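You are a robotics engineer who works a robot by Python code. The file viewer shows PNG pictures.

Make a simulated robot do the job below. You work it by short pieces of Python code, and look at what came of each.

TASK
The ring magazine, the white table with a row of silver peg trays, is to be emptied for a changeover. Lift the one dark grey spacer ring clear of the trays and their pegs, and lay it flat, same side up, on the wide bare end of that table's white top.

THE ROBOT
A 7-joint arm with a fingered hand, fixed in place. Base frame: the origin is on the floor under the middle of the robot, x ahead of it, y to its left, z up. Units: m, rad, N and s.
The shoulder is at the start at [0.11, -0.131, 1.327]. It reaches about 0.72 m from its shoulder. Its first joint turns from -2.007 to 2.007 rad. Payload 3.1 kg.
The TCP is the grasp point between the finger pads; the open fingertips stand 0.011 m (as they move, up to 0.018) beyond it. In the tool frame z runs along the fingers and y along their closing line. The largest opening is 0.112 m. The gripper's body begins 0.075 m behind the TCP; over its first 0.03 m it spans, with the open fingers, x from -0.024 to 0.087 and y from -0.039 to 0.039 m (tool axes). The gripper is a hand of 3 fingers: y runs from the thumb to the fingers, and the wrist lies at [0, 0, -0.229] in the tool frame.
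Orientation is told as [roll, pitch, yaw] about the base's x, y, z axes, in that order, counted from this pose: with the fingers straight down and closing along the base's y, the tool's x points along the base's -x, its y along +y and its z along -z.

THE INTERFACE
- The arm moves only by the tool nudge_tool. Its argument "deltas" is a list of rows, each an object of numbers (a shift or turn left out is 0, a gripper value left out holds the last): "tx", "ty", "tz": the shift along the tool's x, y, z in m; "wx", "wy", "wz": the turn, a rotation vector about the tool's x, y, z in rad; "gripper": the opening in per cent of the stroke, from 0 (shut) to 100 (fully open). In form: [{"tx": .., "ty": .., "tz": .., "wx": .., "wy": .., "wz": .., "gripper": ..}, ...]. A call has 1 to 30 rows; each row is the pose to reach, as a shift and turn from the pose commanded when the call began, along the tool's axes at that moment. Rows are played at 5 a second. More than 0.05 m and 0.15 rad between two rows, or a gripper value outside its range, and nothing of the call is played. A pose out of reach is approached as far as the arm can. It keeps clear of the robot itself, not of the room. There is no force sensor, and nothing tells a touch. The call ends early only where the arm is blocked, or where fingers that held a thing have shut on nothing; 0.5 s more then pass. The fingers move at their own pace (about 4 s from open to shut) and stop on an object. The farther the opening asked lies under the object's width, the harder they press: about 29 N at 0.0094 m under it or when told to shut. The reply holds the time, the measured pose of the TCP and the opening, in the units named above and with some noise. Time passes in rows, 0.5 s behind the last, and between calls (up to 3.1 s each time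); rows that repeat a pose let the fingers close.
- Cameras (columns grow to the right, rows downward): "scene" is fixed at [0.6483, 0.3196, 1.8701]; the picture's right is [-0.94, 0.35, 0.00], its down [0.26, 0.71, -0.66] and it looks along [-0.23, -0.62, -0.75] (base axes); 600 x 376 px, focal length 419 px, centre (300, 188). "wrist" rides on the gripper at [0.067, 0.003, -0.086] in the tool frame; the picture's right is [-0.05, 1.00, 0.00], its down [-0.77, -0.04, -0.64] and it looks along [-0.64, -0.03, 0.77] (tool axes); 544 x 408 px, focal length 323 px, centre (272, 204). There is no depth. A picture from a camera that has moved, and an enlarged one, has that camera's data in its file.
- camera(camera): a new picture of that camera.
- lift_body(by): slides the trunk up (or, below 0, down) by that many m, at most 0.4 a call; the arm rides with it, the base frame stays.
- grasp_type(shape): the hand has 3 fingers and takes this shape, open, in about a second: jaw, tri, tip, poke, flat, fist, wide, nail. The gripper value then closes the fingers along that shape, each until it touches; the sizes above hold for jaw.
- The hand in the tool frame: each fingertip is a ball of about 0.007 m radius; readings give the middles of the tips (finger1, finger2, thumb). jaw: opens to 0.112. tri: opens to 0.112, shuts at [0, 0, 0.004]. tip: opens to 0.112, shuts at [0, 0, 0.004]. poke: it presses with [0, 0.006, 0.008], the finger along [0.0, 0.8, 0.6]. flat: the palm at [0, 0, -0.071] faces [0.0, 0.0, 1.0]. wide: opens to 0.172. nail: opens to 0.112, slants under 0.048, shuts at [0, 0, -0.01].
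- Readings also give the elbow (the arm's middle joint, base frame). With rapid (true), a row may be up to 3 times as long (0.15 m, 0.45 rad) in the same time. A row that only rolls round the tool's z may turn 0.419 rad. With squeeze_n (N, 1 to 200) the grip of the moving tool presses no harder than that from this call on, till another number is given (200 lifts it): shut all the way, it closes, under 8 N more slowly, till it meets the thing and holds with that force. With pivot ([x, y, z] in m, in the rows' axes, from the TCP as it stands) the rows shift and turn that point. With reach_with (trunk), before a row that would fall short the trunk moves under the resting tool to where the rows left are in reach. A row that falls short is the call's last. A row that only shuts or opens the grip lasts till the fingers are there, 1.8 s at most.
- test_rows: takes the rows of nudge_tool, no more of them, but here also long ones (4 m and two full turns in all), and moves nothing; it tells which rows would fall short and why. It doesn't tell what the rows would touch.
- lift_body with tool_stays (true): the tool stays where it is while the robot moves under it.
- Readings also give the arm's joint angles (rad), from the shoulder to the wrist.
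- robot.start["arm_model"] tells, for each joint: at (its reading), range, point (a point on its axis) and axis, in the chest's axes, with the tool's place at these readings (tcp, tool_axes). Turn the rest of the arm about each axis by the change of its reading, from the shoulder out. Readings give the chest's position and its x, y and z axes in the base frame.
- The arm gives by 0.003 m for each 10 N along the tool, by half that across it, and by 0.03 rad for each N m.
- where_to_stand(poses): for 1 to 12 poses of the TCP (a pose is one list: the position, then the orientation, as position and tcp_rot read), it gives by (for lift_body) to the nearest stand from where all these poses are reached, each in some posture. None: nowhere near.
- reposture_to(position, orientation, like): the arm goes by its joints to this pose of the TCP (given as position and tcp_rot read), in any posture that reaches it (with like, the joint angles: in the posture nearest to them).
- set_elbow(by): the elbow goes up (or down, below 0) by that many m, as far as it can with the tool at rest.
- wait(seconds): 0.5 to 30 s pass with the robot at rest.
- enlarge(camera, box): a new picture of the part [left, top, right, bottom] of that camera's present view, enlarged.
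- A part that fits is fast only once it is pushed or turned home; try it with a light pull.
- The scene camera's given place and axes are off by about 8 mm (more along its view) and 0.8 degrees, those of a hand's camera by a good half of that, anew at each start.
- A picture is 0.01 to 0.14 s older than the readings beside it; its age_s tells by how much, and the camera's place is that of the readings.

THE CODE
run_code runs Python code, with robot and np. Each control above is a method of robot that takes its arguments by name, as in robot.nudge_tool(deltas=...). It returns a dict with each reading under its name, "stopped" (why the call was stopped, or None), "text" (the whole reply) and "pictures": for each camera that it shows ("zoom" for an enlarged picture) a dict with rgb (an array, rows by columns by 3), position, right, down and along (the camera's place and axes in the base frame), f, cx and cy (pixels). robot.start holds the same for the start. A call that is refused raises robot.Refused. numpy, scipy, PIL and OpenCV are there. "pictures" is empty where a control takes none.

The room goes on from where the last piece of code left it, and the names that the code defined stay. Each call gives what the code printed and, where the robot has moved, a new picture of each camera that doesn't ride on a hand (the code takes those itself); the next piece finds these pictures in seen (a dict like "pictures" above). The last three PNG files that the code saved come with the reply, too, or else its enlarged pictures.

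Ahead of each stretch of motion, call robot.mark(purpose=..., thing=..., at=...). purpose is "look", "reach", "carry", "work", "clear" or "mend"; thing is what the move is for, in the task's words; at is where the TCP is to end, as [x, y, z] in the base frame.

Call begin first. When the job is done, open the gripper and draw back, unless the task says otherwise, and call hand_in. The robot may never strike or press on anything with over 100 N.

Request:
begin()

```text
The code runs in /workdir/runs/start0.
time: 0.0
position: [0.3287, -0.1582, 1.4477]
tcp_rot: [0.0, 0.001, 0.0]
grip_width: 0.112
shape: jaw
fingertips: [[0.0097, 0.062, 0.005], [-0.0103, 0.0625, 0.005], [0.0, -0.063, 0.0043]]
joint angles: [1.204, -1.077, -0.098, 1.396, 0.0, 1.841, -1.698]
elbow: [0.1188, -0.1321, 1.5844]
trunk travel left (down, up): [-0.924, 0.066]
chest position: [-0.0001, -0.0005, 1.3468]
chest axes: [[1.0, 0.0, -0.0002], [0.0, 1.0, 0.0004], [0.0002, -0.0004, 1.0]]
at 0 s; pictures: scene
```

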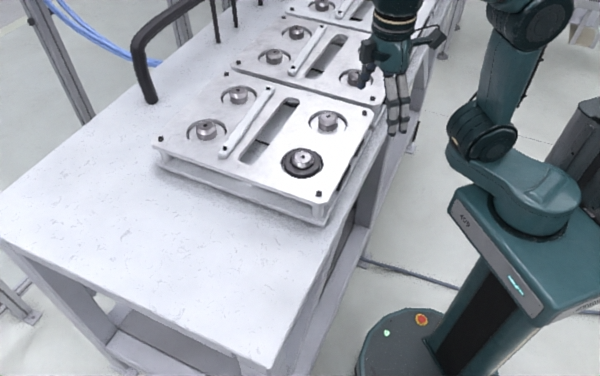

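```python
from PIL import Image
print(robot.start.keys())
print(robot.start['arm_model'])
r=robot.enlarge(camera='scene',box=[255,125,355,200])
z=r['pictures']['zoom']
print({k:v for k,v in z.items() if k!='rgb'}, z['rgb'].shape)
Image.fromarray(z['rgb']).save('z1.png')
zs0=z
r=robot.camera(camera='wrist')
w=r['pictures']['wrist']
w0=w
print({k:v for k,v in w.items() if k!='rgb'})
Image.fromarray(w['rgb']).save('w1.png')
s0=robot.start['pictures']['scene']
print({k:v for k,v in s0.items() if k!='rgb'})
Image.fromarray(s0['rgb']).resize((1800,1128),Image.LANCZOS).save('s0.png')
```

```text
dict_keys(['stopped', 'text', 'time', 'position', 'tcp_rot', 'grip_width', 'shape', 'fingertips', 'joint angles', 'elbow', 'trunk travel left (down, up)', 'chest position', 'chest axes', 'pictures', 'arm_model'])
{'at': [1.20515, -1.07757, -0.09739, 1.39696, 0.0, 1.8422, -1.69838], 'range': [[-1.95477, 1.95477], [-2.35619, 2.35619], [-0.31416, 2.70526], [0.03491, 2.56563], [-2.86234, 2.86234], [-2.00713, 2.00713], [-3.00197, 3.00197]], 'point': [[0.0597, 0.0005, -0.0999], [0.1098, -0.1302, -0.0198], [0.1098, -0.1302, 0.0002], [0.12, -0.1314, 0.2378], [0.1806, -0.1392, 0.2895], [0.3282, -0.1581, 0.331], [0.3282, -0.1581, 0.261]], 'axis': [[0.0002, -0.0004, -1.0], [0.0002, -0.0004, -1.0], [0.1271, 0.9919, -0.0004], [0.1271, 0.9919, -0.0004], [0.9556, -0.1224, 0.2682], [0.1271, 0.9919, -0.0004], [0.0002, -0.0004, -1.0]], 'slides': [False, False, False, False, False, False, False], 'tcp': [0.3282, -0.1582, 0.1022], 'tool_axes': [[-1.0, 0.0, -0.0002], [0.0, 1.0, -0.0004], [0.0002, -0.0004, -1.0]]}
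{'position': array([0.6483, 0.3196, 1.8701]), 'right': array([-0.9371,  0.3489,  0.    ]), 'down': array([ 0.2628,  0.7059, -0.6577]), 'along': array([-0.2295, -0.6164, -0.7532]), 'f': 2101.6, 'cx': 274.9, 'cy': 315.8, 'age_s': 0.088} (376, 600, 3)
{'position': array([ 0.2612, -0.155 ,  1.5359]), 'right': array([ 0.0457,  0.9989, -0.0011]), 'down': array([ 0.7714, -0.0346,  0.6353]), 'along': array([ 0.6347, -0.0299, -0.7722]), 'f': 323.4, 'cx': 272.0, 'cy': 204.0, 'age_s': 0.073}
{'position': array([0.6483, 0.3196, 1.8701]), 'right': array([-0.9371,  0.3489,  0.    ]), 'down': array([ 0.2628,  0.7059, -0.6577]), 'along': array([-0.2295, -0.6164, -0.7532]), 'f': 419.2, 'cx': 300.0, 'cy': 188.0, 'age_s': 0.088}
at 0 s; pictures: z1.png, w1.png, s0.png
```

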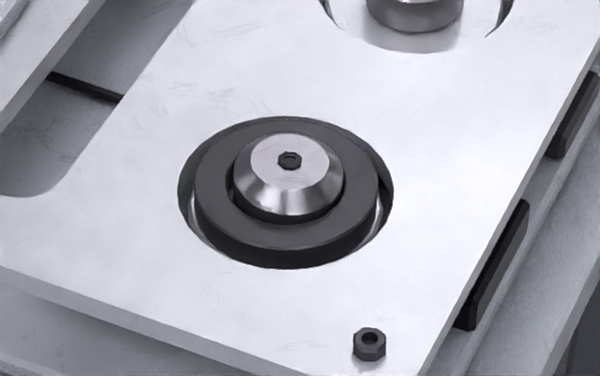

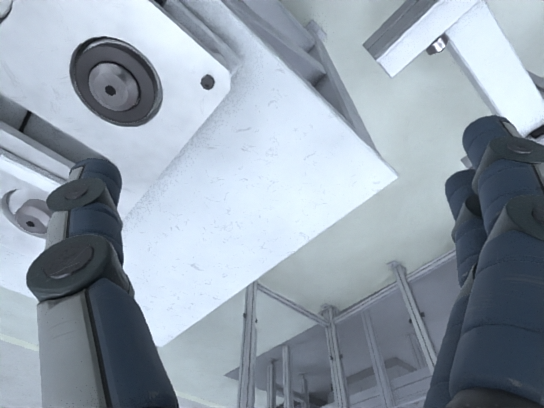

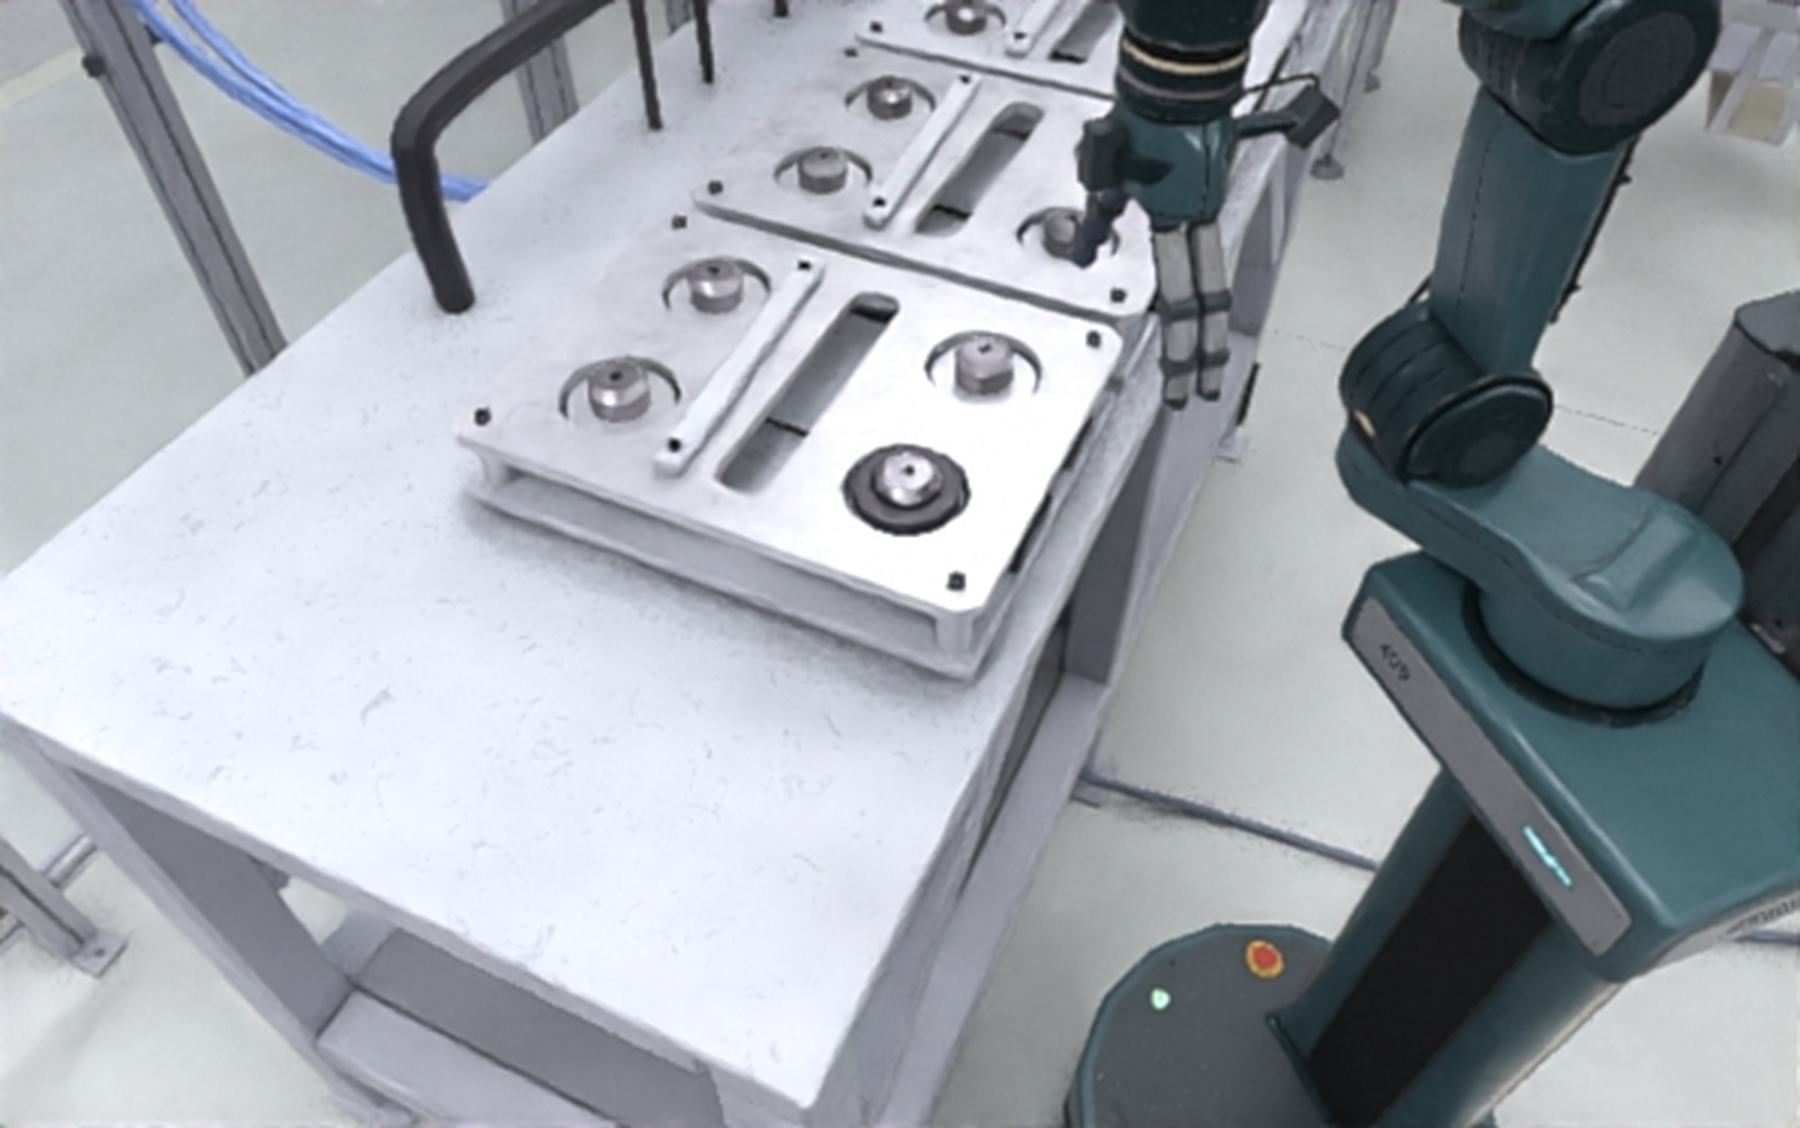

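```python
def zoom(cam,box,name=None):
    z=robot.enlarge(camera=cam,box=box)['pictures']['zoom']
    if name: Image.fromarray(z['rgb']).resize((z['rgb'].shape[1]*2,z['rgb'].shape[0]*2),Image.LANCZOS).save(name)
    print({k:v for k,v in z.items() if k!='rgb'}, z['rgb'].shape)
    return z
def ray(p,u,v):
    d=np.array(p['along'])+np.array(p['right'])*(u-p['cx'])/p['f']+np.array(p['down'])*(v-p['cy'])/p['f']
    return np.array(p['position']),d/np.linalg.norm(d)
def tri(rs):
    A=np.zeros((3,3));b=np.zeros(3)
    for o,d in rs:
        M=np.eye(3)-np.outer(d,d);A+=M;b+=M@o
    x=np.linalg.solve(A,b)
    return x,[float(np.linalg.norm(np.cross(x-o,d))) for o,d in rs]
def proj(p,X):
    d=np.array(X)-p['position']
    return np.stack([p['cx']+p['f']*(d@p['right'])/(d@p['along']),p['cy']+p['f']*(d@p['down'])/(d@p['along'])],-1)
def onz(p,u,v,z):
    o,d=ray(p,u,v);return o+d*(z-o[2])/d[2]
zw0=zoom('wrist',[56,30,176,135],'a.png')
zs1=zoom('scene',[266,138,338,186],'b.png')
print('peg',tri([ray(zs0,289.5,160),ray(w0,110,90)]))
print('screw',tri([ray(zs0,369.5,338),ray(w0,207.5,82)]))
print('table corner',tri([ray(s0,270,369),ray(w0,398,177)]))
print('peg2',tri([ray(s0,205.3,124.7),ray(w0,30,223)]))
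```

```text
{'position': array([ 0.2612, -0.155 ,  1.5359]), 'right': array([ 0.0457,  0.9989, -0.0011]), 'down': array([ 0.7714, -0.0346,  0.6353]), 'along': array([ 0.6347, -0.0299, -0.7722]), 'f': 1256.8, 'cx': 878.2, 'cy': 676.1, 'age_s': 0.073} (408, 544, 3)
{'position': array([0.6483, 0.3196, 1.8701]), 'right': array([-0.9371,  0.3489,  0.    ]), 'down': array([ 0.2628,  0.7059, -0.6577]), 'along': array([-0.2295, -0.6164, -0.7532]), 'f': 3283.7, 'cx': 284.3, 'cy': 391.7, 'age_s': 0.088} (376, 600, 3)
peg (array([ 0.39028185, -0.35180225,  1.15923839]), [0.0007967949416030896, 0.0007967949416029352])
screw (array([ 0.39156444, -0.24026287,  1.14863464]), [0.0032016152300729382, 0.003201615230073062])
table corner (array([0.60801177, 0.05587351, 1.05181093]), [0.0024120182346524816, 0.0024120182346525844])
peg2 (array([ 0.58637712, -0.54679982,  1.16516995]), [0.0012697346349697164, 0.0012697346349699588])
at 0 s; pictures: a.png, b.png
```

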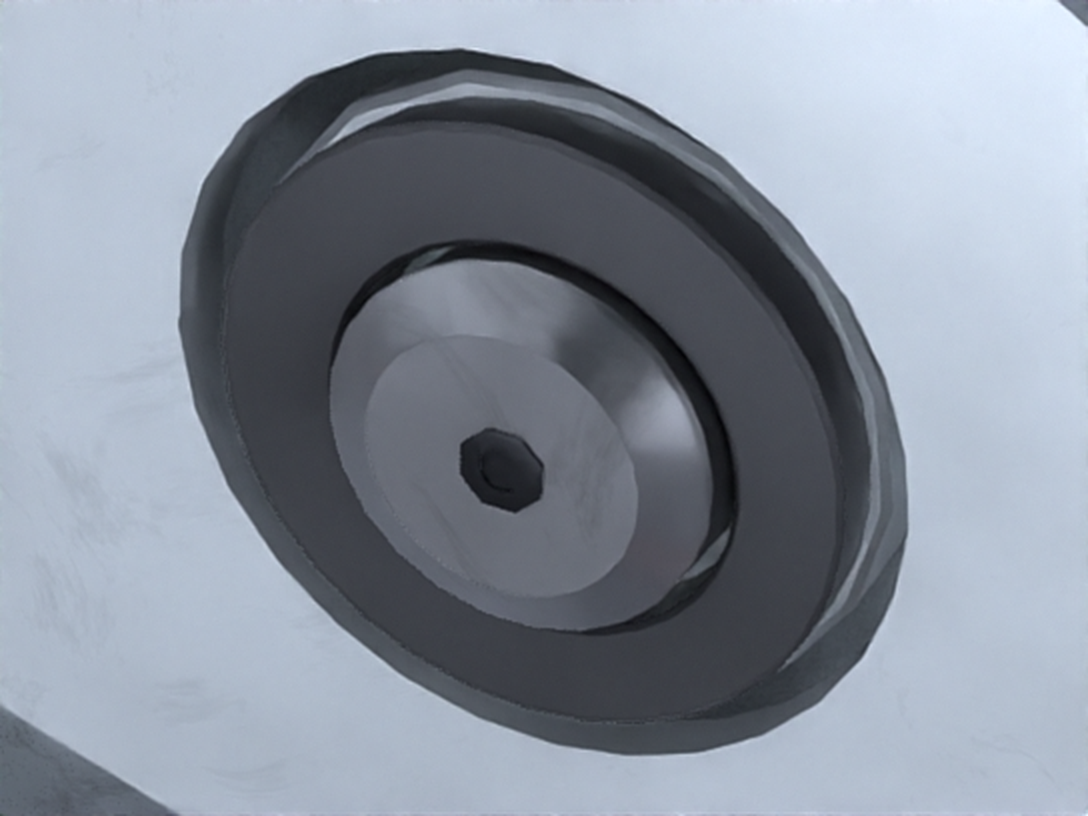

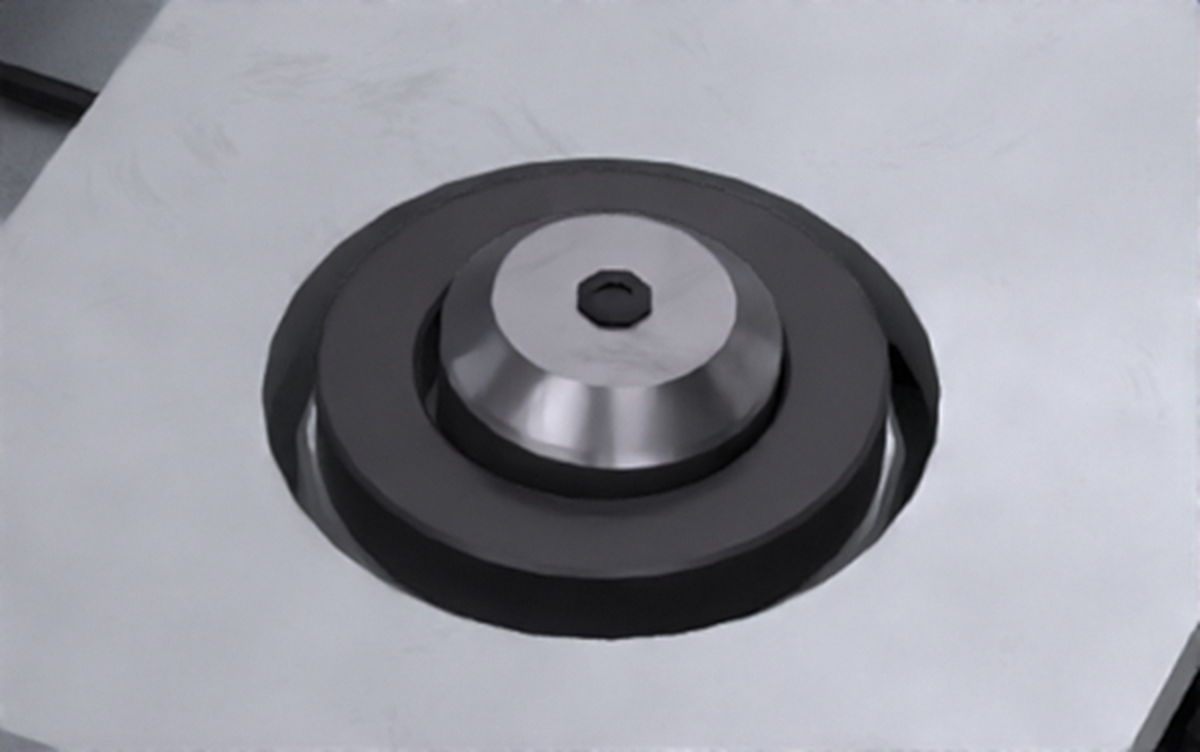

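```python
from scipy.optimize import least_squares
S={'rec':[(262,400),(280,322),(330,255),(400,205),(500,168),(600,157),(700,169),(800,208),(880,265),(925,330),(941,400),(925,470),(880,535),(700,629),(610,639),(520,631),(440,607),(350,557),(295,495)],
'ring':[(318,375),(330,305),(370,250),(430,207),(520,175),(610,166),(700,180),(790,220),(855,280),(889,365),(875,440),(820,510),(730,560),(610,578),(500,562),(410,522),(345,455)],
'inner':[(413,360),(425,315),(430,415),(480,465),(540,490),(610,498),(680,487),(740,455),(780,405),(790,360)],
'peg':[(492,300),(520,243),(612,212),(700,238),(737,303),(705,360),(615,387),(525,358)]}
W={'rec':[(180,320),(187,230),(240,128),(330,70),(450,48),(550,65),(650,112),(750,195),(840,320),(890,420),(908,520),(895,590),(860,660),(790,718),(700,750),(620,754),(520,730),(420,685),(320,605),(240,500),(195,400)],
'ring':[(225,330),(240,240),(290,175),(350,135),(430,121),(520,130),(620,172),(720,250),(790,345),(830,440),(838,520),(825,600),(780,670),(700,712),(610,722),(500,698),(400,645),(310,560),(250,455)],
'inner':[(335,345),(370,280),(440,242),(520,245),(600,278),(670,340),(720,420),(738,500),(720,570),(670,618),(600,635)],
'peg':[(365,420),(390,362),(460,335),(540,355),(610,415),(638,500),(615,568),(540,598),(460,575),(390,505)]}
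def fitc(views,x0=[.39,-.35,1.15,.04]):
    def res(x):
        return np.array([np.linalg.norm(onz(p,u/2,v/2,x[2])[:2]-x[:2])-x[3] for p,pts in views for u,v in pts])
    r=least_squares(res,x0);return r.x.round(4),np.std(r.fun).round(5)
for k in S: print(k,fitc([(zs1,S[k]),(zw0,W[k])]))
zw1=zoom('wrist',[150,20,290,125],'a.png')
zs2=zoom('scene',[270,160,380,240],'b.png')
```

```text
rec (array([ 0.3922, -0.3512,  1.1404,  0.0534]), np.float64(0.00119))
ring (array([ 0.3919, -0.3512,  1.1455,  0.0454]), np.float64(0.00102))
inner (array([ 0.392 , -0.3512,  1.1475,  0.0301]), np.float64(0.00101))
peg (array([ 0.3904, -0.3503,  1.1604,  0.0194]), np.float64(0.00081))
{'position': array([ 0.2612, -0.155 ,  1.5359]), 'right': array([ 0.0457,  0.9989, -0.0011]), 'down': array([ 0.7714, -0.0346,  0.6353]), 'along': array([ 0.6347, -0.0299, -0.7722]), 'f': 1256.8, 'cx': 474.1, 'cy': 715.0, 'age_s': 0.073} (408, 544, 3)
{'position': array([0.6483, 0.3196, 1.8701]), 'right': array([-0.9371,  0.3489,  0.    ]), 'down': array([ 0.2628,  0.7059, -0.6577]), 'along': array([-0.2295, -0.6164, -0.7532]), 'f': 1970.2, 'cx': 182.5, 'cy': 131.6, 'age_s': 0.088} (376, 600, 3)
at 0 s; pictures: a.png, b.png
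```

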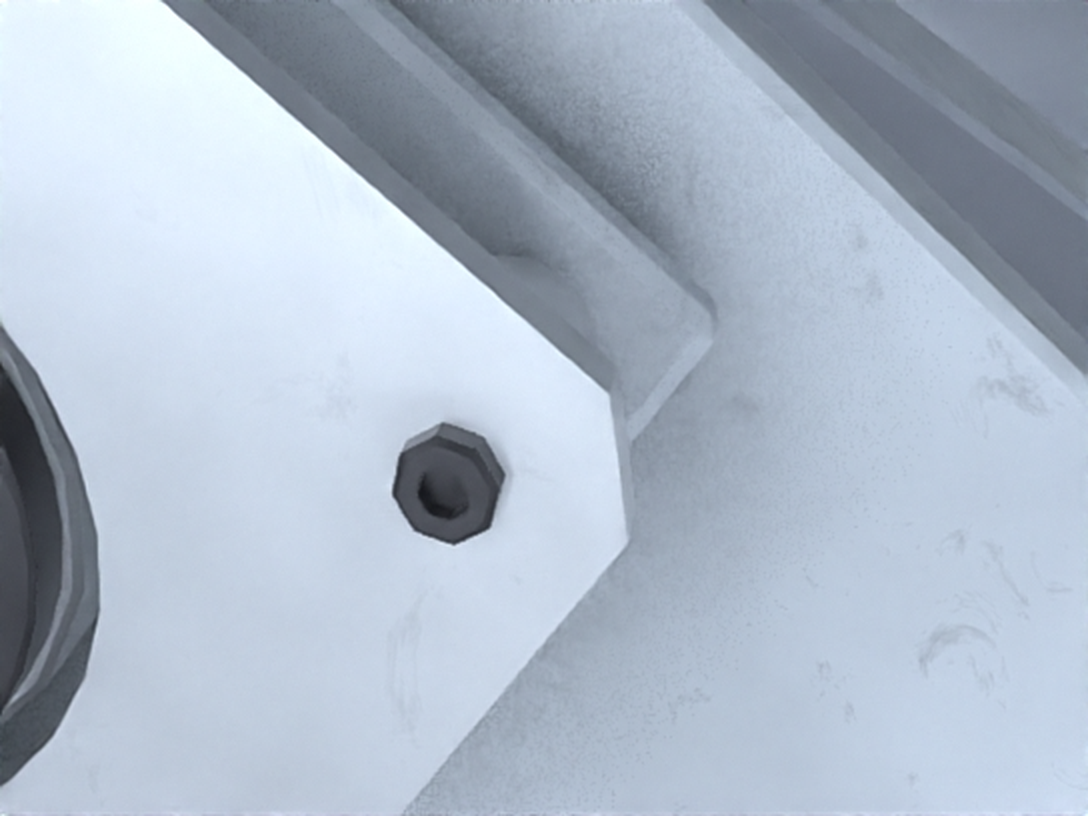

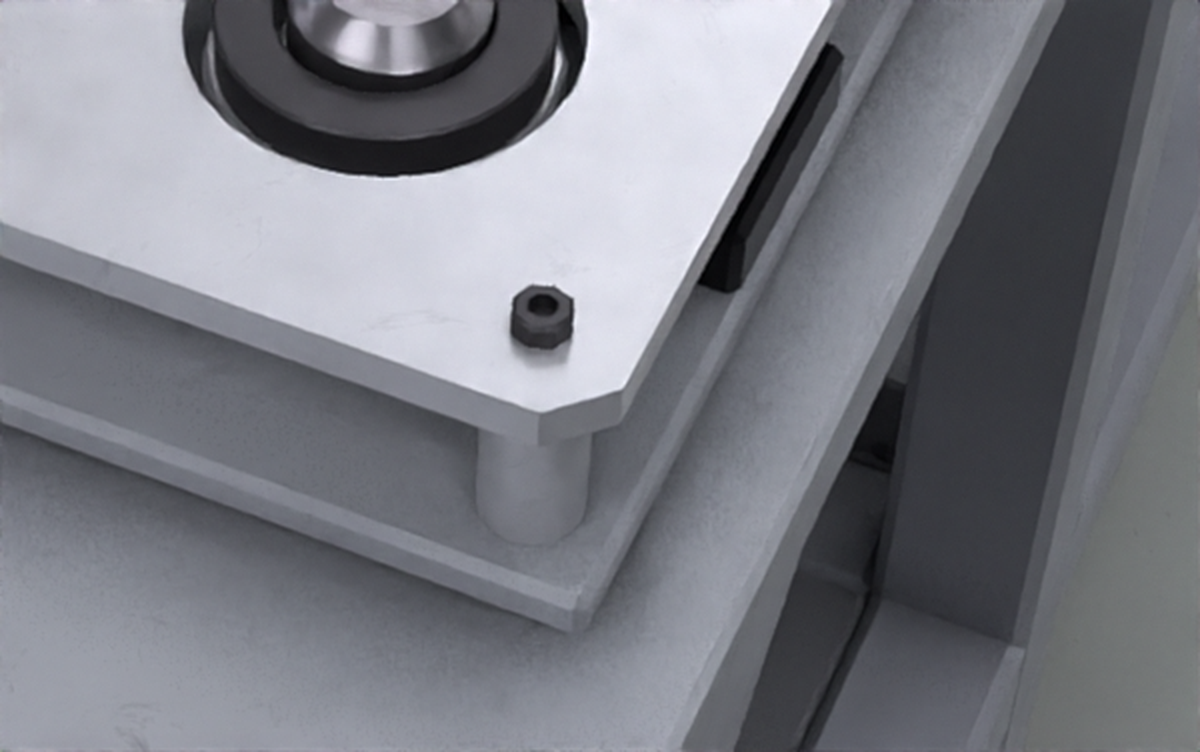

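```python
zs3=zoom('scene',[335,55,445,145],'a.png')
zs4=zoom('scene',[292,98,364,146],'b.png')
zs5=zoom('scene',[0,130,340,376],'c.png')
```

```text
{'position': array([0.6483, 0.3196, 1.8701]), 'right': array([-0.9371,  0.3489,  0.    ]), 'down': array([ 0.2628,  0.7059, -0.6577]), 'along': array([-0.2295, -0.6164, -0.7532]), 'f': 1751.3, 'cx': -76.0, 'cy': 555.6, 'age_s': 0.088} (376, 600, 3)
{'position': array([0.6483, 0.3196, 1.8701]), 'right': array([-0.9371,  0.3489,  0.    ]), 'down': array([ 0.2628,  0.7059, -0.6577]), 'along': array([-0.2295, -0.6164, -0.7532]), 'f': 3283.7, 'cx': 80.7, 'cy': 705.0, 'age_s': 0.088} (376, 600, 3)
{'position': array([0.6483, 0.3196, 1.8701]), 'right': array([-0.9371,  0.3489,  0.    ]), 'down': array([ 0.2628,  0.7059, -0.6577]), 'along': array([-0.2295, -0.6164, -0.7532]), 'f': 640.7, 'cx': 458.5, 'cy': 88.7, 'age_s': 0.088} (376, 600, 3)
at 0 s; pictures: a.png, b.png, c.png
```

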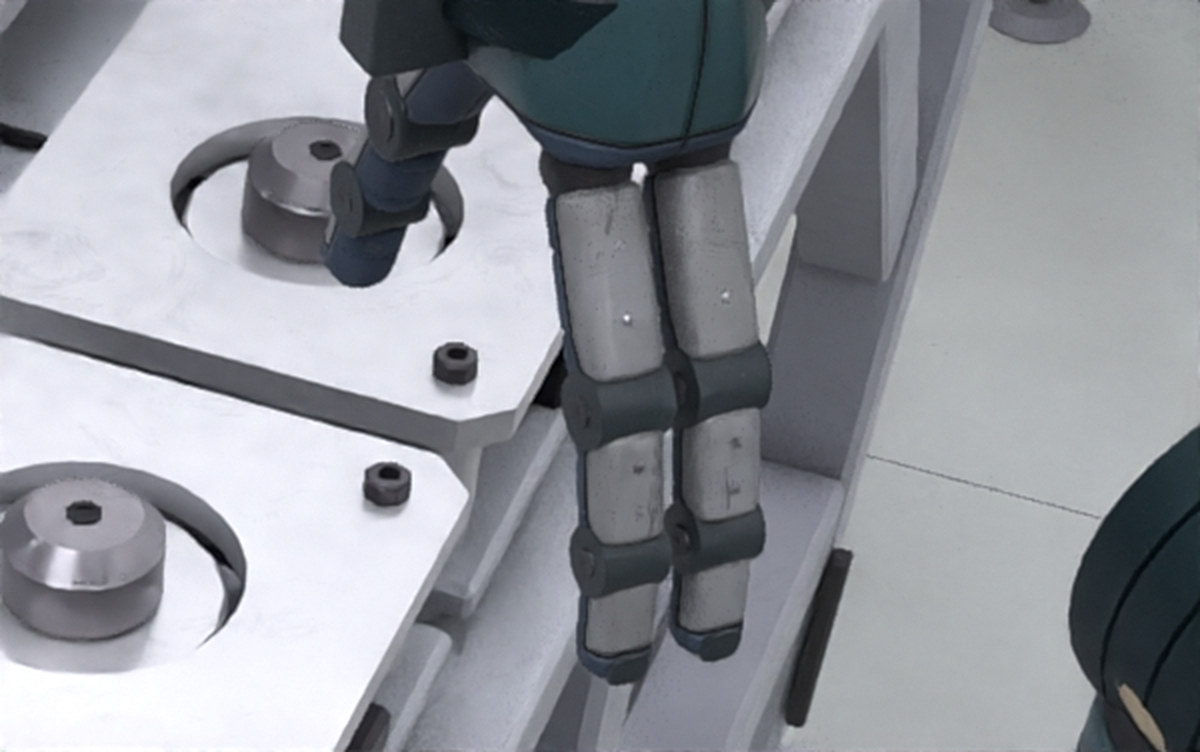

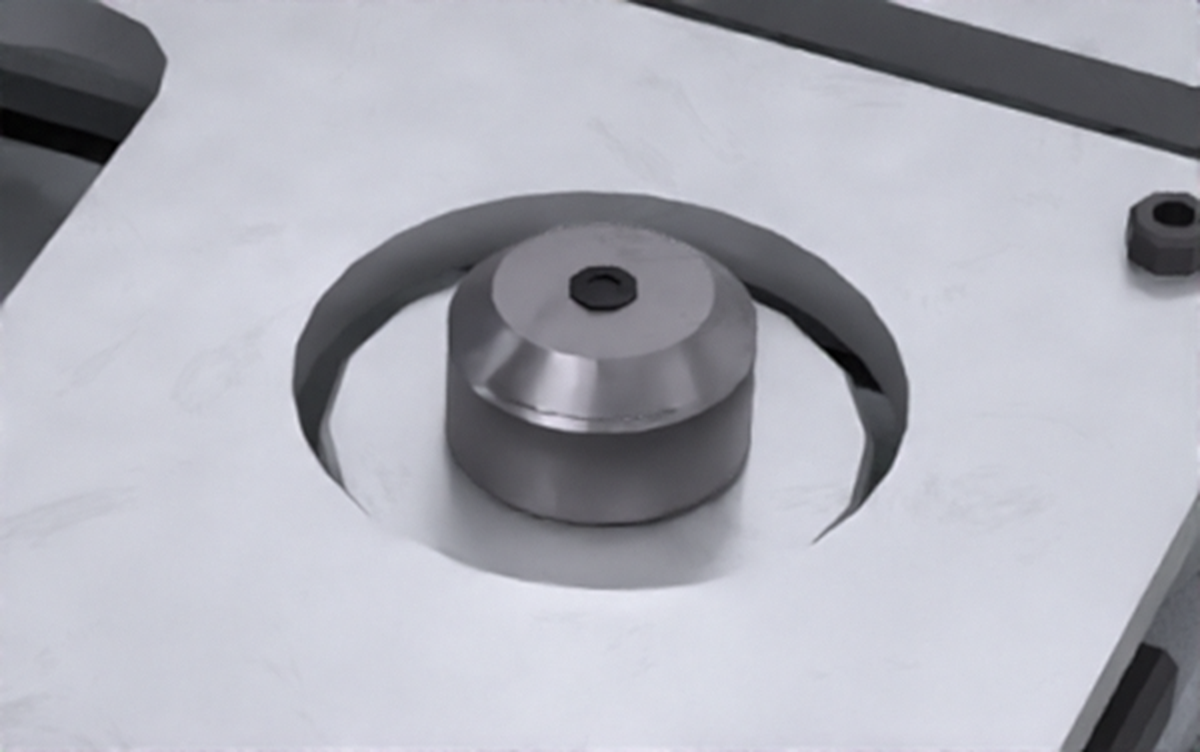

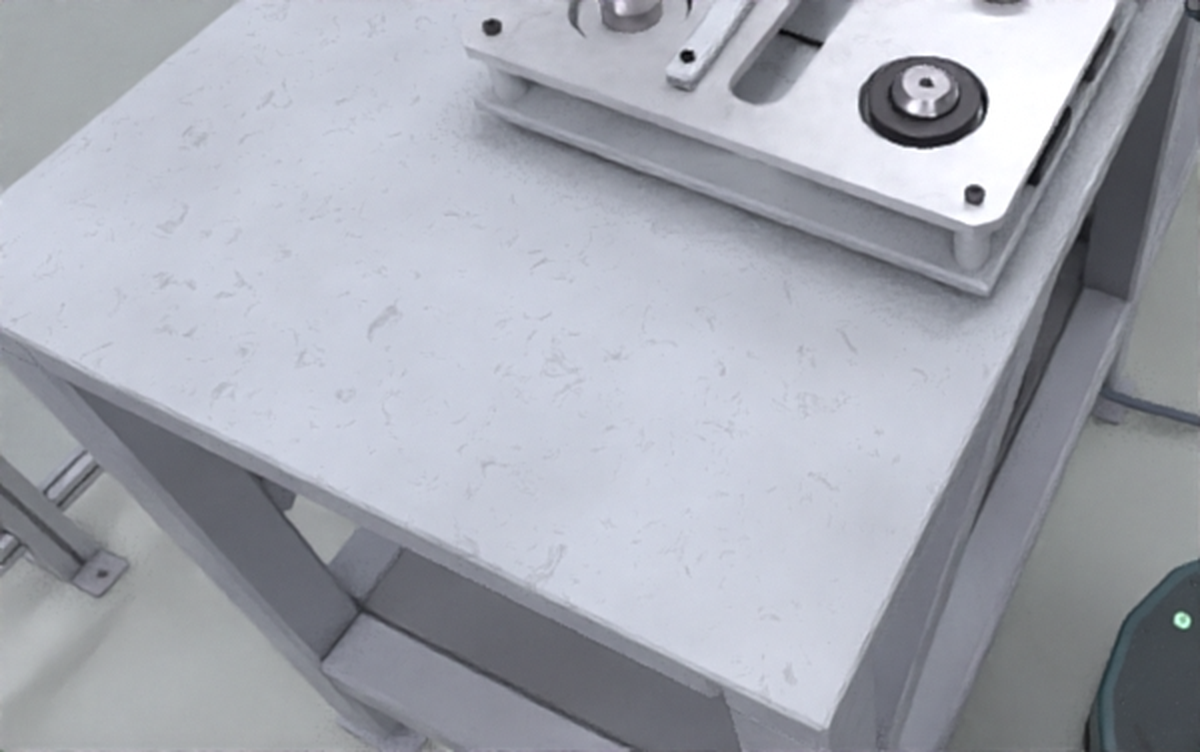

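```python
import cv2
def zq(cam,box): return robot.enlarge(camera=cam,box=box)['pictures']['zoom']
def rect(ps,z,x0,x1,y0,y1,res):
    xs=np.arange(x1,x0,-res);ys=np.arange(y1,y0,-res)
    X,Y=np.meshgrid(xs,ys,indexing='ij')
    P=np.stack([X,Y,np.full_like(X,z)],-1)
    out=np.zeros(X.shape,np.float32);cnt=np.zeros(X.shape,np.float32)
    for p in ps:
        g=cv2.cvtColor(p['rgb'],cv2.COLOR_RGB2GRAY).astype(np.float32)
        g=g/(cv2.GaussianBlur(g,(0,0),12)+1)
        uv=proj(p,P).astype(np.float32)-0.5
        m=(uv[...,0]>1)&(uv[...,0]<g.shape[1]-2)&(uv[...,1]>1)&(uv[...,1]<g.shape[0]-2)
        out+=m*cv2.remap(g,uv[...,0],uv[...,1],cv2.INTER_LINEAR);cnt+=m
    return np.where(cnt>0,out/np.maximum(cnt,1),1)
ST=[zq('scene',[l,t,l+128,t+80]) for l in (20,125,230) for t in (160,228,296)]
WT=[zq('wrist',[l,t,l+140,t+105]) for l in (110,195,280) for t in (40,130,220)]
A=rect(ST,1.052,0.35,0.95,-0.5,0.1,0.0007);B=rect(WT,1.052,0.35,0.95,-0.5,0.1,0.0007)
sh=lambda g:np.clip((g-1)*900+160,0,255).astype(np.uint8)
Image.fromarray(np.hstack([sh(A),sh(B)])).save('a.png')
```

```text
at 0 s; pictures: a.png
```

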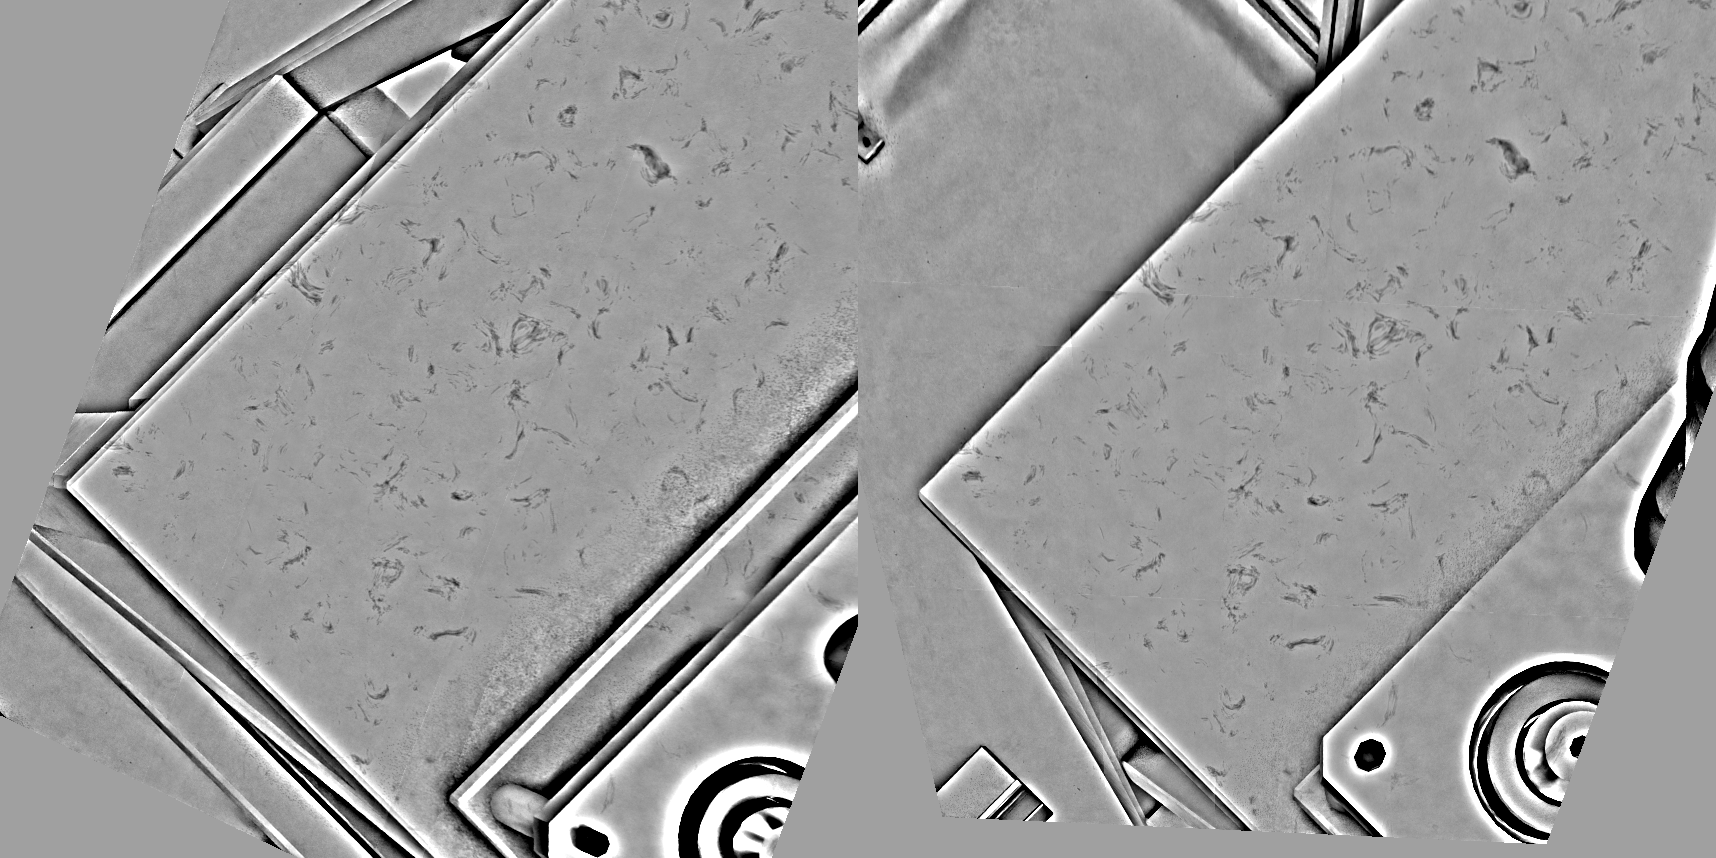

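```python
from scipy.spatial.transform import Rotation as Rot
def match(A,B,x1,y1,res,z,ok,hw=28,sr=25,step=30,thr=0.6):
    out=[]
    a=np.clip(cv2.GaussianBlur(A.astype(np.float32),(0,0),1.0),0.85,1.05);b=np.clip(cv2.GaussianBlur(B.astype(np.float32),(0,0),1.0),0.85,1.05)
    for i in range(hw+sr,A.shape[0]-hw-sr,step):
        for j in range(hw+sr,A.shape[1]-hw-sr,step):
            if not ok(x1-i*res,y1-j*res): continue
            t=a[i-hw:i+hw+1,j-hw:j+hw+1]
            if t.std()<1e-3: continue
            c=cv2.matchTemplate(b[i-hw-sr:i+hw+sr+1,j-hw-sr:j+hw+sr+1],t,cv2.TM_CCOEFF_NORMED)
            k,l=np.unravel_index(c.argmax(),c.shape)
            if c[k,l]<thr or k in(0,2*sr) or l in (0,2*sr): continue
            dk=0.5*(c[k-1,l]-c[k+1,l])/(c[k-1,l]-2*c[k,l]+c[k+1,l]);dl=0.5*(c[k,l-1]-c[k,l+1])/(c[k,l-1]-2*c[k,l]+c[k,l+1])
            out.append(([x1-i*res,y1-j*res,z],[x1-(i+k-sr+dk)*res,y1-(j+l-sr+dl)*res,z]))
    return np.array(out)
def oktab(x,y):
    i=(0.95-x)/.0007;j=(0.1-y)/.0007
    return 620<i+j<1100 and i-j<350
M=match(A,B,0.95,0.1,0.0007,1.052,oktab)
print(len(M))
tabS=proj(s0,M[:,0]);tabW=proj(w0,M[:,1])
def corr(p,e):
    R=np.stack([p['right'],p['down'],p['along']],1)
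    R2=R@Rot.from_rotvec(e[3:6]).as_matrix()
    q=dict(p);q['position']=p['position']+R@e[:3];q['right'],q['down'],q['along']=R2.T
    return q
def onzv(p,uv,z):
    uv=np.asarray(uv,float)
    d=p['along']+np.outer((uv[:,0]-p['cx'])/p['f'],p['right'])+np.outer((uv[:,1]-p['cy'])/p['f'],p['down'])
    return p['position']+d*((z-p['position'][2])/d[:,2])[:,None]
keys=['rec','ring','inner','peg']
def res(x):
    es,ew,zt=x[:6],x[6:12],x[12]
    r=[es[:3]/np.array([.005,.005,.009]),es[3:]/.008,ew[:3]/.003,ew[3:]/.005]
    r.append(((onzv(corr(s0,es),tabS,zt)-onzv(corr(w0,ew),tabW,zt))[:,:2]/.0008).ravel())
    for n,k in enumerate(keys):
        c=x[13+4*n:17+4*n]
        for p,pts in((corr(zs1,es),S[k]),(corr(zw0,ew),W[k])):
            r.append((np.linalg.norm(onzv(p,np.array(pts)/2,c[2])[:,:2]-c[:2],axis=1)-c[3])/.0004)
    zp=x[15]
    r.append(((onzv(corr(zs2,es),np.array([(540,413),(622,390)])/2,zp)-onzv(corr(zw1,ew),np.array([(626,542),(609,393)])/2,zp))[:,:2]/.0005).ravel())
    return np.concatenate(r)
x0=np.r_[np.zeros(12),1.052,[.392,-.351,1.14,.053],[.392,-.351,1.146,.045],[.392,-.351,1.146,.03],[.392,-.351,1.16,.02]]
sol=least_squares(res,x0,loss='soft_l1',x_scale=0.01)
x=sol.x;np.set_printoptions(precision=4,suppress=True)
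print(x[:6],x[6:12],x[12]);print(x[13:].reshape(4,4));print(np.std(sol.fun),np.sqrt(np.diag(np.linalg.inv(sol.jac.T@sol.jac)))[12:17])
```

```text
259
[ 0.0096 -0.0039  0.0027  0.0041  0.0045 -0.0037] [ 0.0005  0.0012  0.0018  0.01   -0.0019  0.0012] 1.0615575592428304
[[ 0.3825 -0.3402  1.1592  0.0514]
 [ 0.3825 -0.3401  1.1644  0.0436]
 [ 0.3826 -0.3401  1.1655  0.0286]
 [ 0.3811 -0.3389  1.1793  0.0186]]
0.4643699882225957 [0.008  0.0038 0.0047 0.0067 0.0008]
at 0 s; pictures: none, as the robot has not moved
```

```python
R0=np.diag([-1.,1,-1])
def Rof(rpy): return Rot.from_euler('xyz',rpy).as_matrix()@R0
r=robot.camera(camera='wrist');print(r['text']);print(r.keys())
cmd_p=np.array([0.3283,-0.1582,1.4485]);cmd_R=Rof([0,0,0])
def rows_for(pts,grips=None,Rs=None):
    rows=[]
    for i,p in enumerate(pts):
        d=cmd_R.T@(np.array(p)-cmd_p)
        row=dict(tx=float(d[0]),ty=float(d[1]),tz=float(d[2]))
        if Rs is not None:
            w=Rot.from_matrix(cmd_R.T@Rs[i]).as_rotvec();row.update(wx=float(w[0]),wy=float(w[1]),wz=float(w[2]))
        if grips is not None: row['gripper']=float(grips[i])
        rows.append(row)
    return rows
print(robot.test_rows(deltas=rows_for([[.385,-.343,1.25],[.385,-.343,1.15],[.385,-.343,1.23],[.58,-.16,1.21],[.58,-.16,1.06],[.58,-.16,1.2]]))['text'])
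print(robot.where_to_stand(poses=[[.385,-.343,1.15,0,0,0],[.59,-.17,1.07,0,0,0]])['text'])
```

```text
taken
dict_keys(['stopped', 'text', 'taken', 'pictures'])
every row is in reach
fingertips at the last pose, as now bent (base frame): [[0.57, -0.099, 1.195], [0.59, -0.099, 1.195], [0.58, -0.224, 1.196]]
by: None
at 0 s; pictures: scene
```

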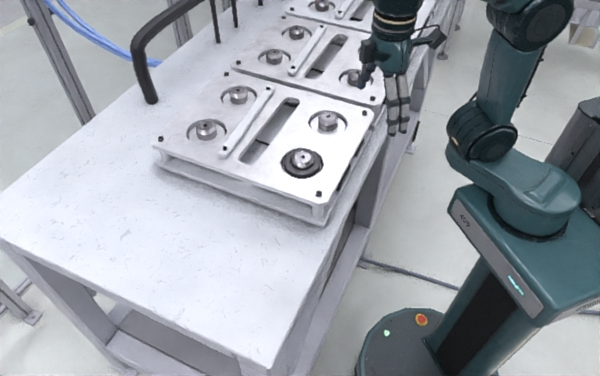

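```python
for p in [[.385,-.343,1.15],[.59,-.17,1.07],[.58,-.16,1.07],[.57,-.15,1.07],[.56,-.14,1.07],[.55,-.14,1.07]]:
    print(p,robot.where_to_stand(poses=[p+[0,0,0]])['text'])
for q in [[.58,-.16],[.59,-.17],[.60,-.18],[.62,-.2]]:
    print(q,robot.test_rows(deltas=rows_for([[.385,-.343,1.25],[.385,-.343,1.15],[.385,-.343,1.23],q+[1.21],q+[1.06],q+[1.2]]))['text'])
```

```text
[0.385, -0.343, 1.15] by: 0.0
[0.59, -0.17, 1.07] by: None
[0.58, -0.16, 1.07] by: None
[0.57, -0.15, 1.07] by: 0.0
[0.56, -0.14, 1.07] by: 0.0
[0.55, -0.14, 1.07] by: 0.0
[0.58, -0.16] every row is in reach
fingertips at the last pose, as now bent (base frame): [[0.57, -0.099, 1.195], [0.59, -0.099, 1.195], [0.58, -0.224, 1.196]]
[0.59, -0.17] every row is in reach
fingertips at the last pose, as now bent (base frame): [[0.58, -0.109, 1.195], [0.6, -0.109, 1.195], [0.59, -0.234, 1.196]]
[0.6, -0.18] every row is in reach
fingertips at the last pose, as now bent (base frame): [[0.59, -0.119, 1.195], [0.61, -0.119, 1.195], [0.6, -0.244, 1.196]]
[0.62, -0.2] every row is in reach
fingertips at the last pose, as now bent (base frame): [[0.61, -0.139, 1.195], [0.63, -0.139, 1.195], [0.62, -0.264, 1.196]]
at 0 s; pictures: scene
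```

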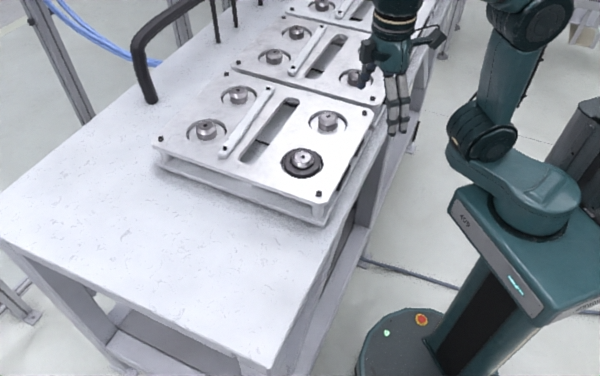

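```python
def ease(n): 
    t=np.arange(1,n+1)/n;return t*t*(3-2*t)
def bez(P,s):
    P=[np.array(p,float) for p in P]
    while len(P)>1: P=[a*(1-s)+b*s for a,b in zip(P[:-1],P[1:])]
    return P[0]
log=[]
def go(pts,grips=None,Rs=None,**kw):
    global cmd_p,cmd_R
    r=robot.nudge_tool(deltas=rows_for(pts,grips,Rs),**kw)
    cmd_p=np.array(pts[-1],float)
    if Rs is not None: cmd_R=Rs[-1]
    print(r['text']);print('stopped',r['stopped'],'cmd',cmd_p);log.append((cmd_p.copy(),r))
    return r
tgt=[.385,-.343,1.245]
robot.mark(purpose='reach',thing='dark grey spacer ring',at=tgt)
e=ease(12)
r=go([bez([cmd_p,[.378,-.32,1.38],tgt],s) for s in e],grips=100-8*e)
w1=robot.camera(camera='wrist')['pictures']['wrist']
print({k:v for k,v in w1.items() if k!='rgb'})
Image.fromarray(w1['rgb']).resize((1088,816),Image.LANCZOS).save('a.png')
```

```text
time: 3.5
position: [0.3833, -0.344, 1.2451]
tcp_rot: [0.001, 0.001, 0.0]
grip_width: 0.1017
shape: jaw
fingertips: [[0.0106, 0.0574, 0.0041], [-0.0104, 0.0581, 0.0039], [-0.0002, -0.0594, 0.0031]]
joint angles: [1.419, -0.826, 0.51, 1.475, 0.0, 1.157, -2.164]
elbow: [0.2023, -0.2195, 1.5388]
joints allow a turn about the tool's z of: [5.411, -0.873]
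trunk travel left (down, up): [-0.924, 0.066]
chest position: [0.0007, -0.0014, 1.3477]
chest axes: [[1.0, 0.0, -0.0004], [0.0, 1.0, 0.0011], [0.0004, -0.0011, 1.0]]
stopped None cmd [ 0.385 -0.343  1.245]
{'position': array([ 0.3167, -0.341 ,  1.3334]), 'right': array([ 0.0466,  0.9989, -0.0004]), 'down': array([ 0.7714, -0.0358,  0.6355]), 'along': array([ 0.6347, -0.03  , -0.7721]), 'f': 323.4, 'cx': 272.0, 'cy': 204.0, 'age_s': 0.068}
at 4 s; pictures: scene, a.png
```

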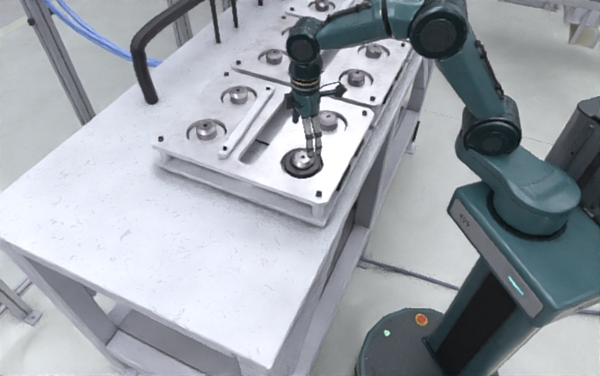

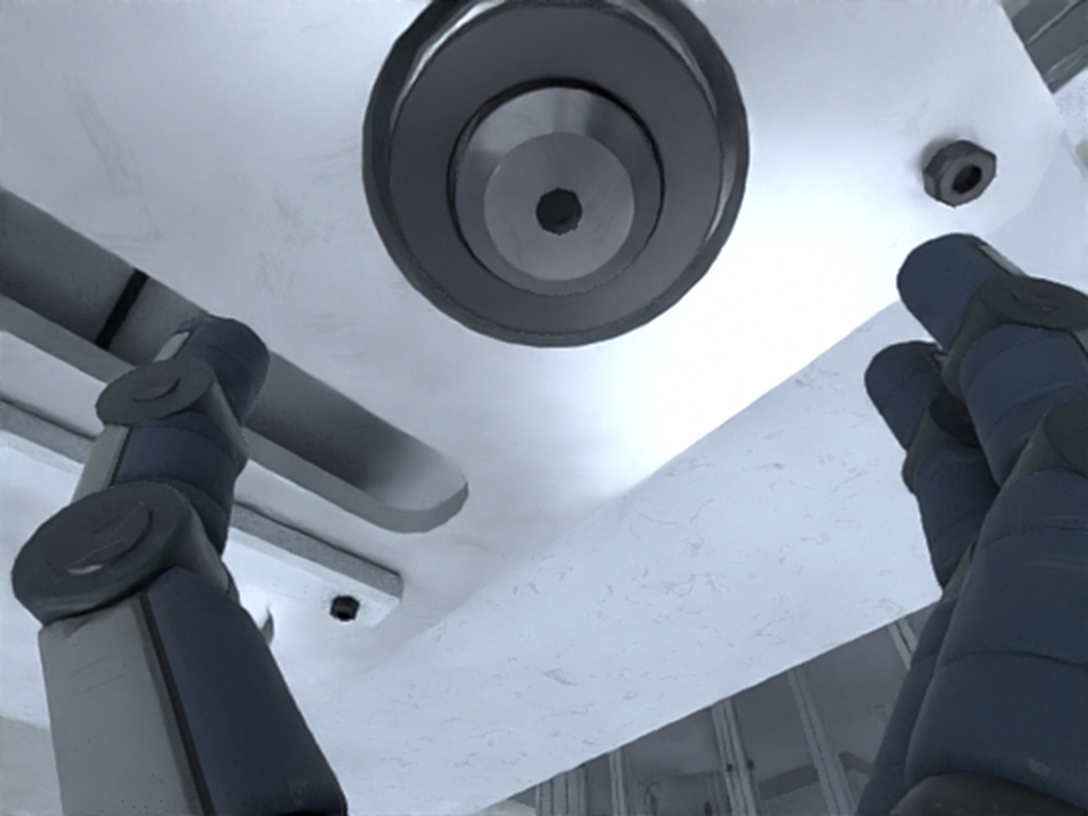

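```python
zw2=zoom('wrist',[158,0,398,180],'a.png')
zs6=zoom('scene',[260,110,350,185],'b.png')
WT1=[zq('wrist',[l,t,l+120,t+90]) for l in (180,265,350) for t in (150,225,300)]
B1=rect(WT1,1.058,0.35,0.95,-0.5,0.1,0.0007)
Image.fromarray(np.hstack([sh(A),sh(B1)])).save('c.png')
print(np.array([p['position'] for p in WT1]))
```

```text
{'position': array([ 0.3167, -0.341 ,  1.3334]), 'right': array([ 0.0466,  0.9989, -0.0004]), 'down': array([ 0.7714, -0.0358,  0.6355]), 'along': array([ 0.6347, -0.03  , -0.7721]), 'f': 733.1, 'cx': 258.4, 'cy': 462.4, 'age_s': 0.068} (408, 544, 3)
{'position': array([0.6483, 0.3196, 1.8701]), 'right': array([-0.9371,  0.3489,  0.    ]), 'down': array([ 0.2628,  0.7059, -0.6577]), 'along': array([-0.2295, -0.6164, -0.7532]), 'f': 2101.6, 'cx': 274.9, 'cy': 391.0, 'age_s': 0.082} (376, 600, 3)
[[ 0.3167 -0.341   1.3334]
 [ 0.3167 -0.341   1.3334]
 [ 0.3167 -0.341   1.3334]
 [ 0.3167 -0.341   1.3334]
 [ 0.3167 -0.341   1.3334]
 [ 0.3167 -0.341   1.3334]
 [ 0.3167 -0.341   1.3334]
 [ 0.3167 -0.341   1.3334]
 [ 0.3167 -0.341   1.3334]]
at 4 s; pictures: a.png, b.png, c.png
```

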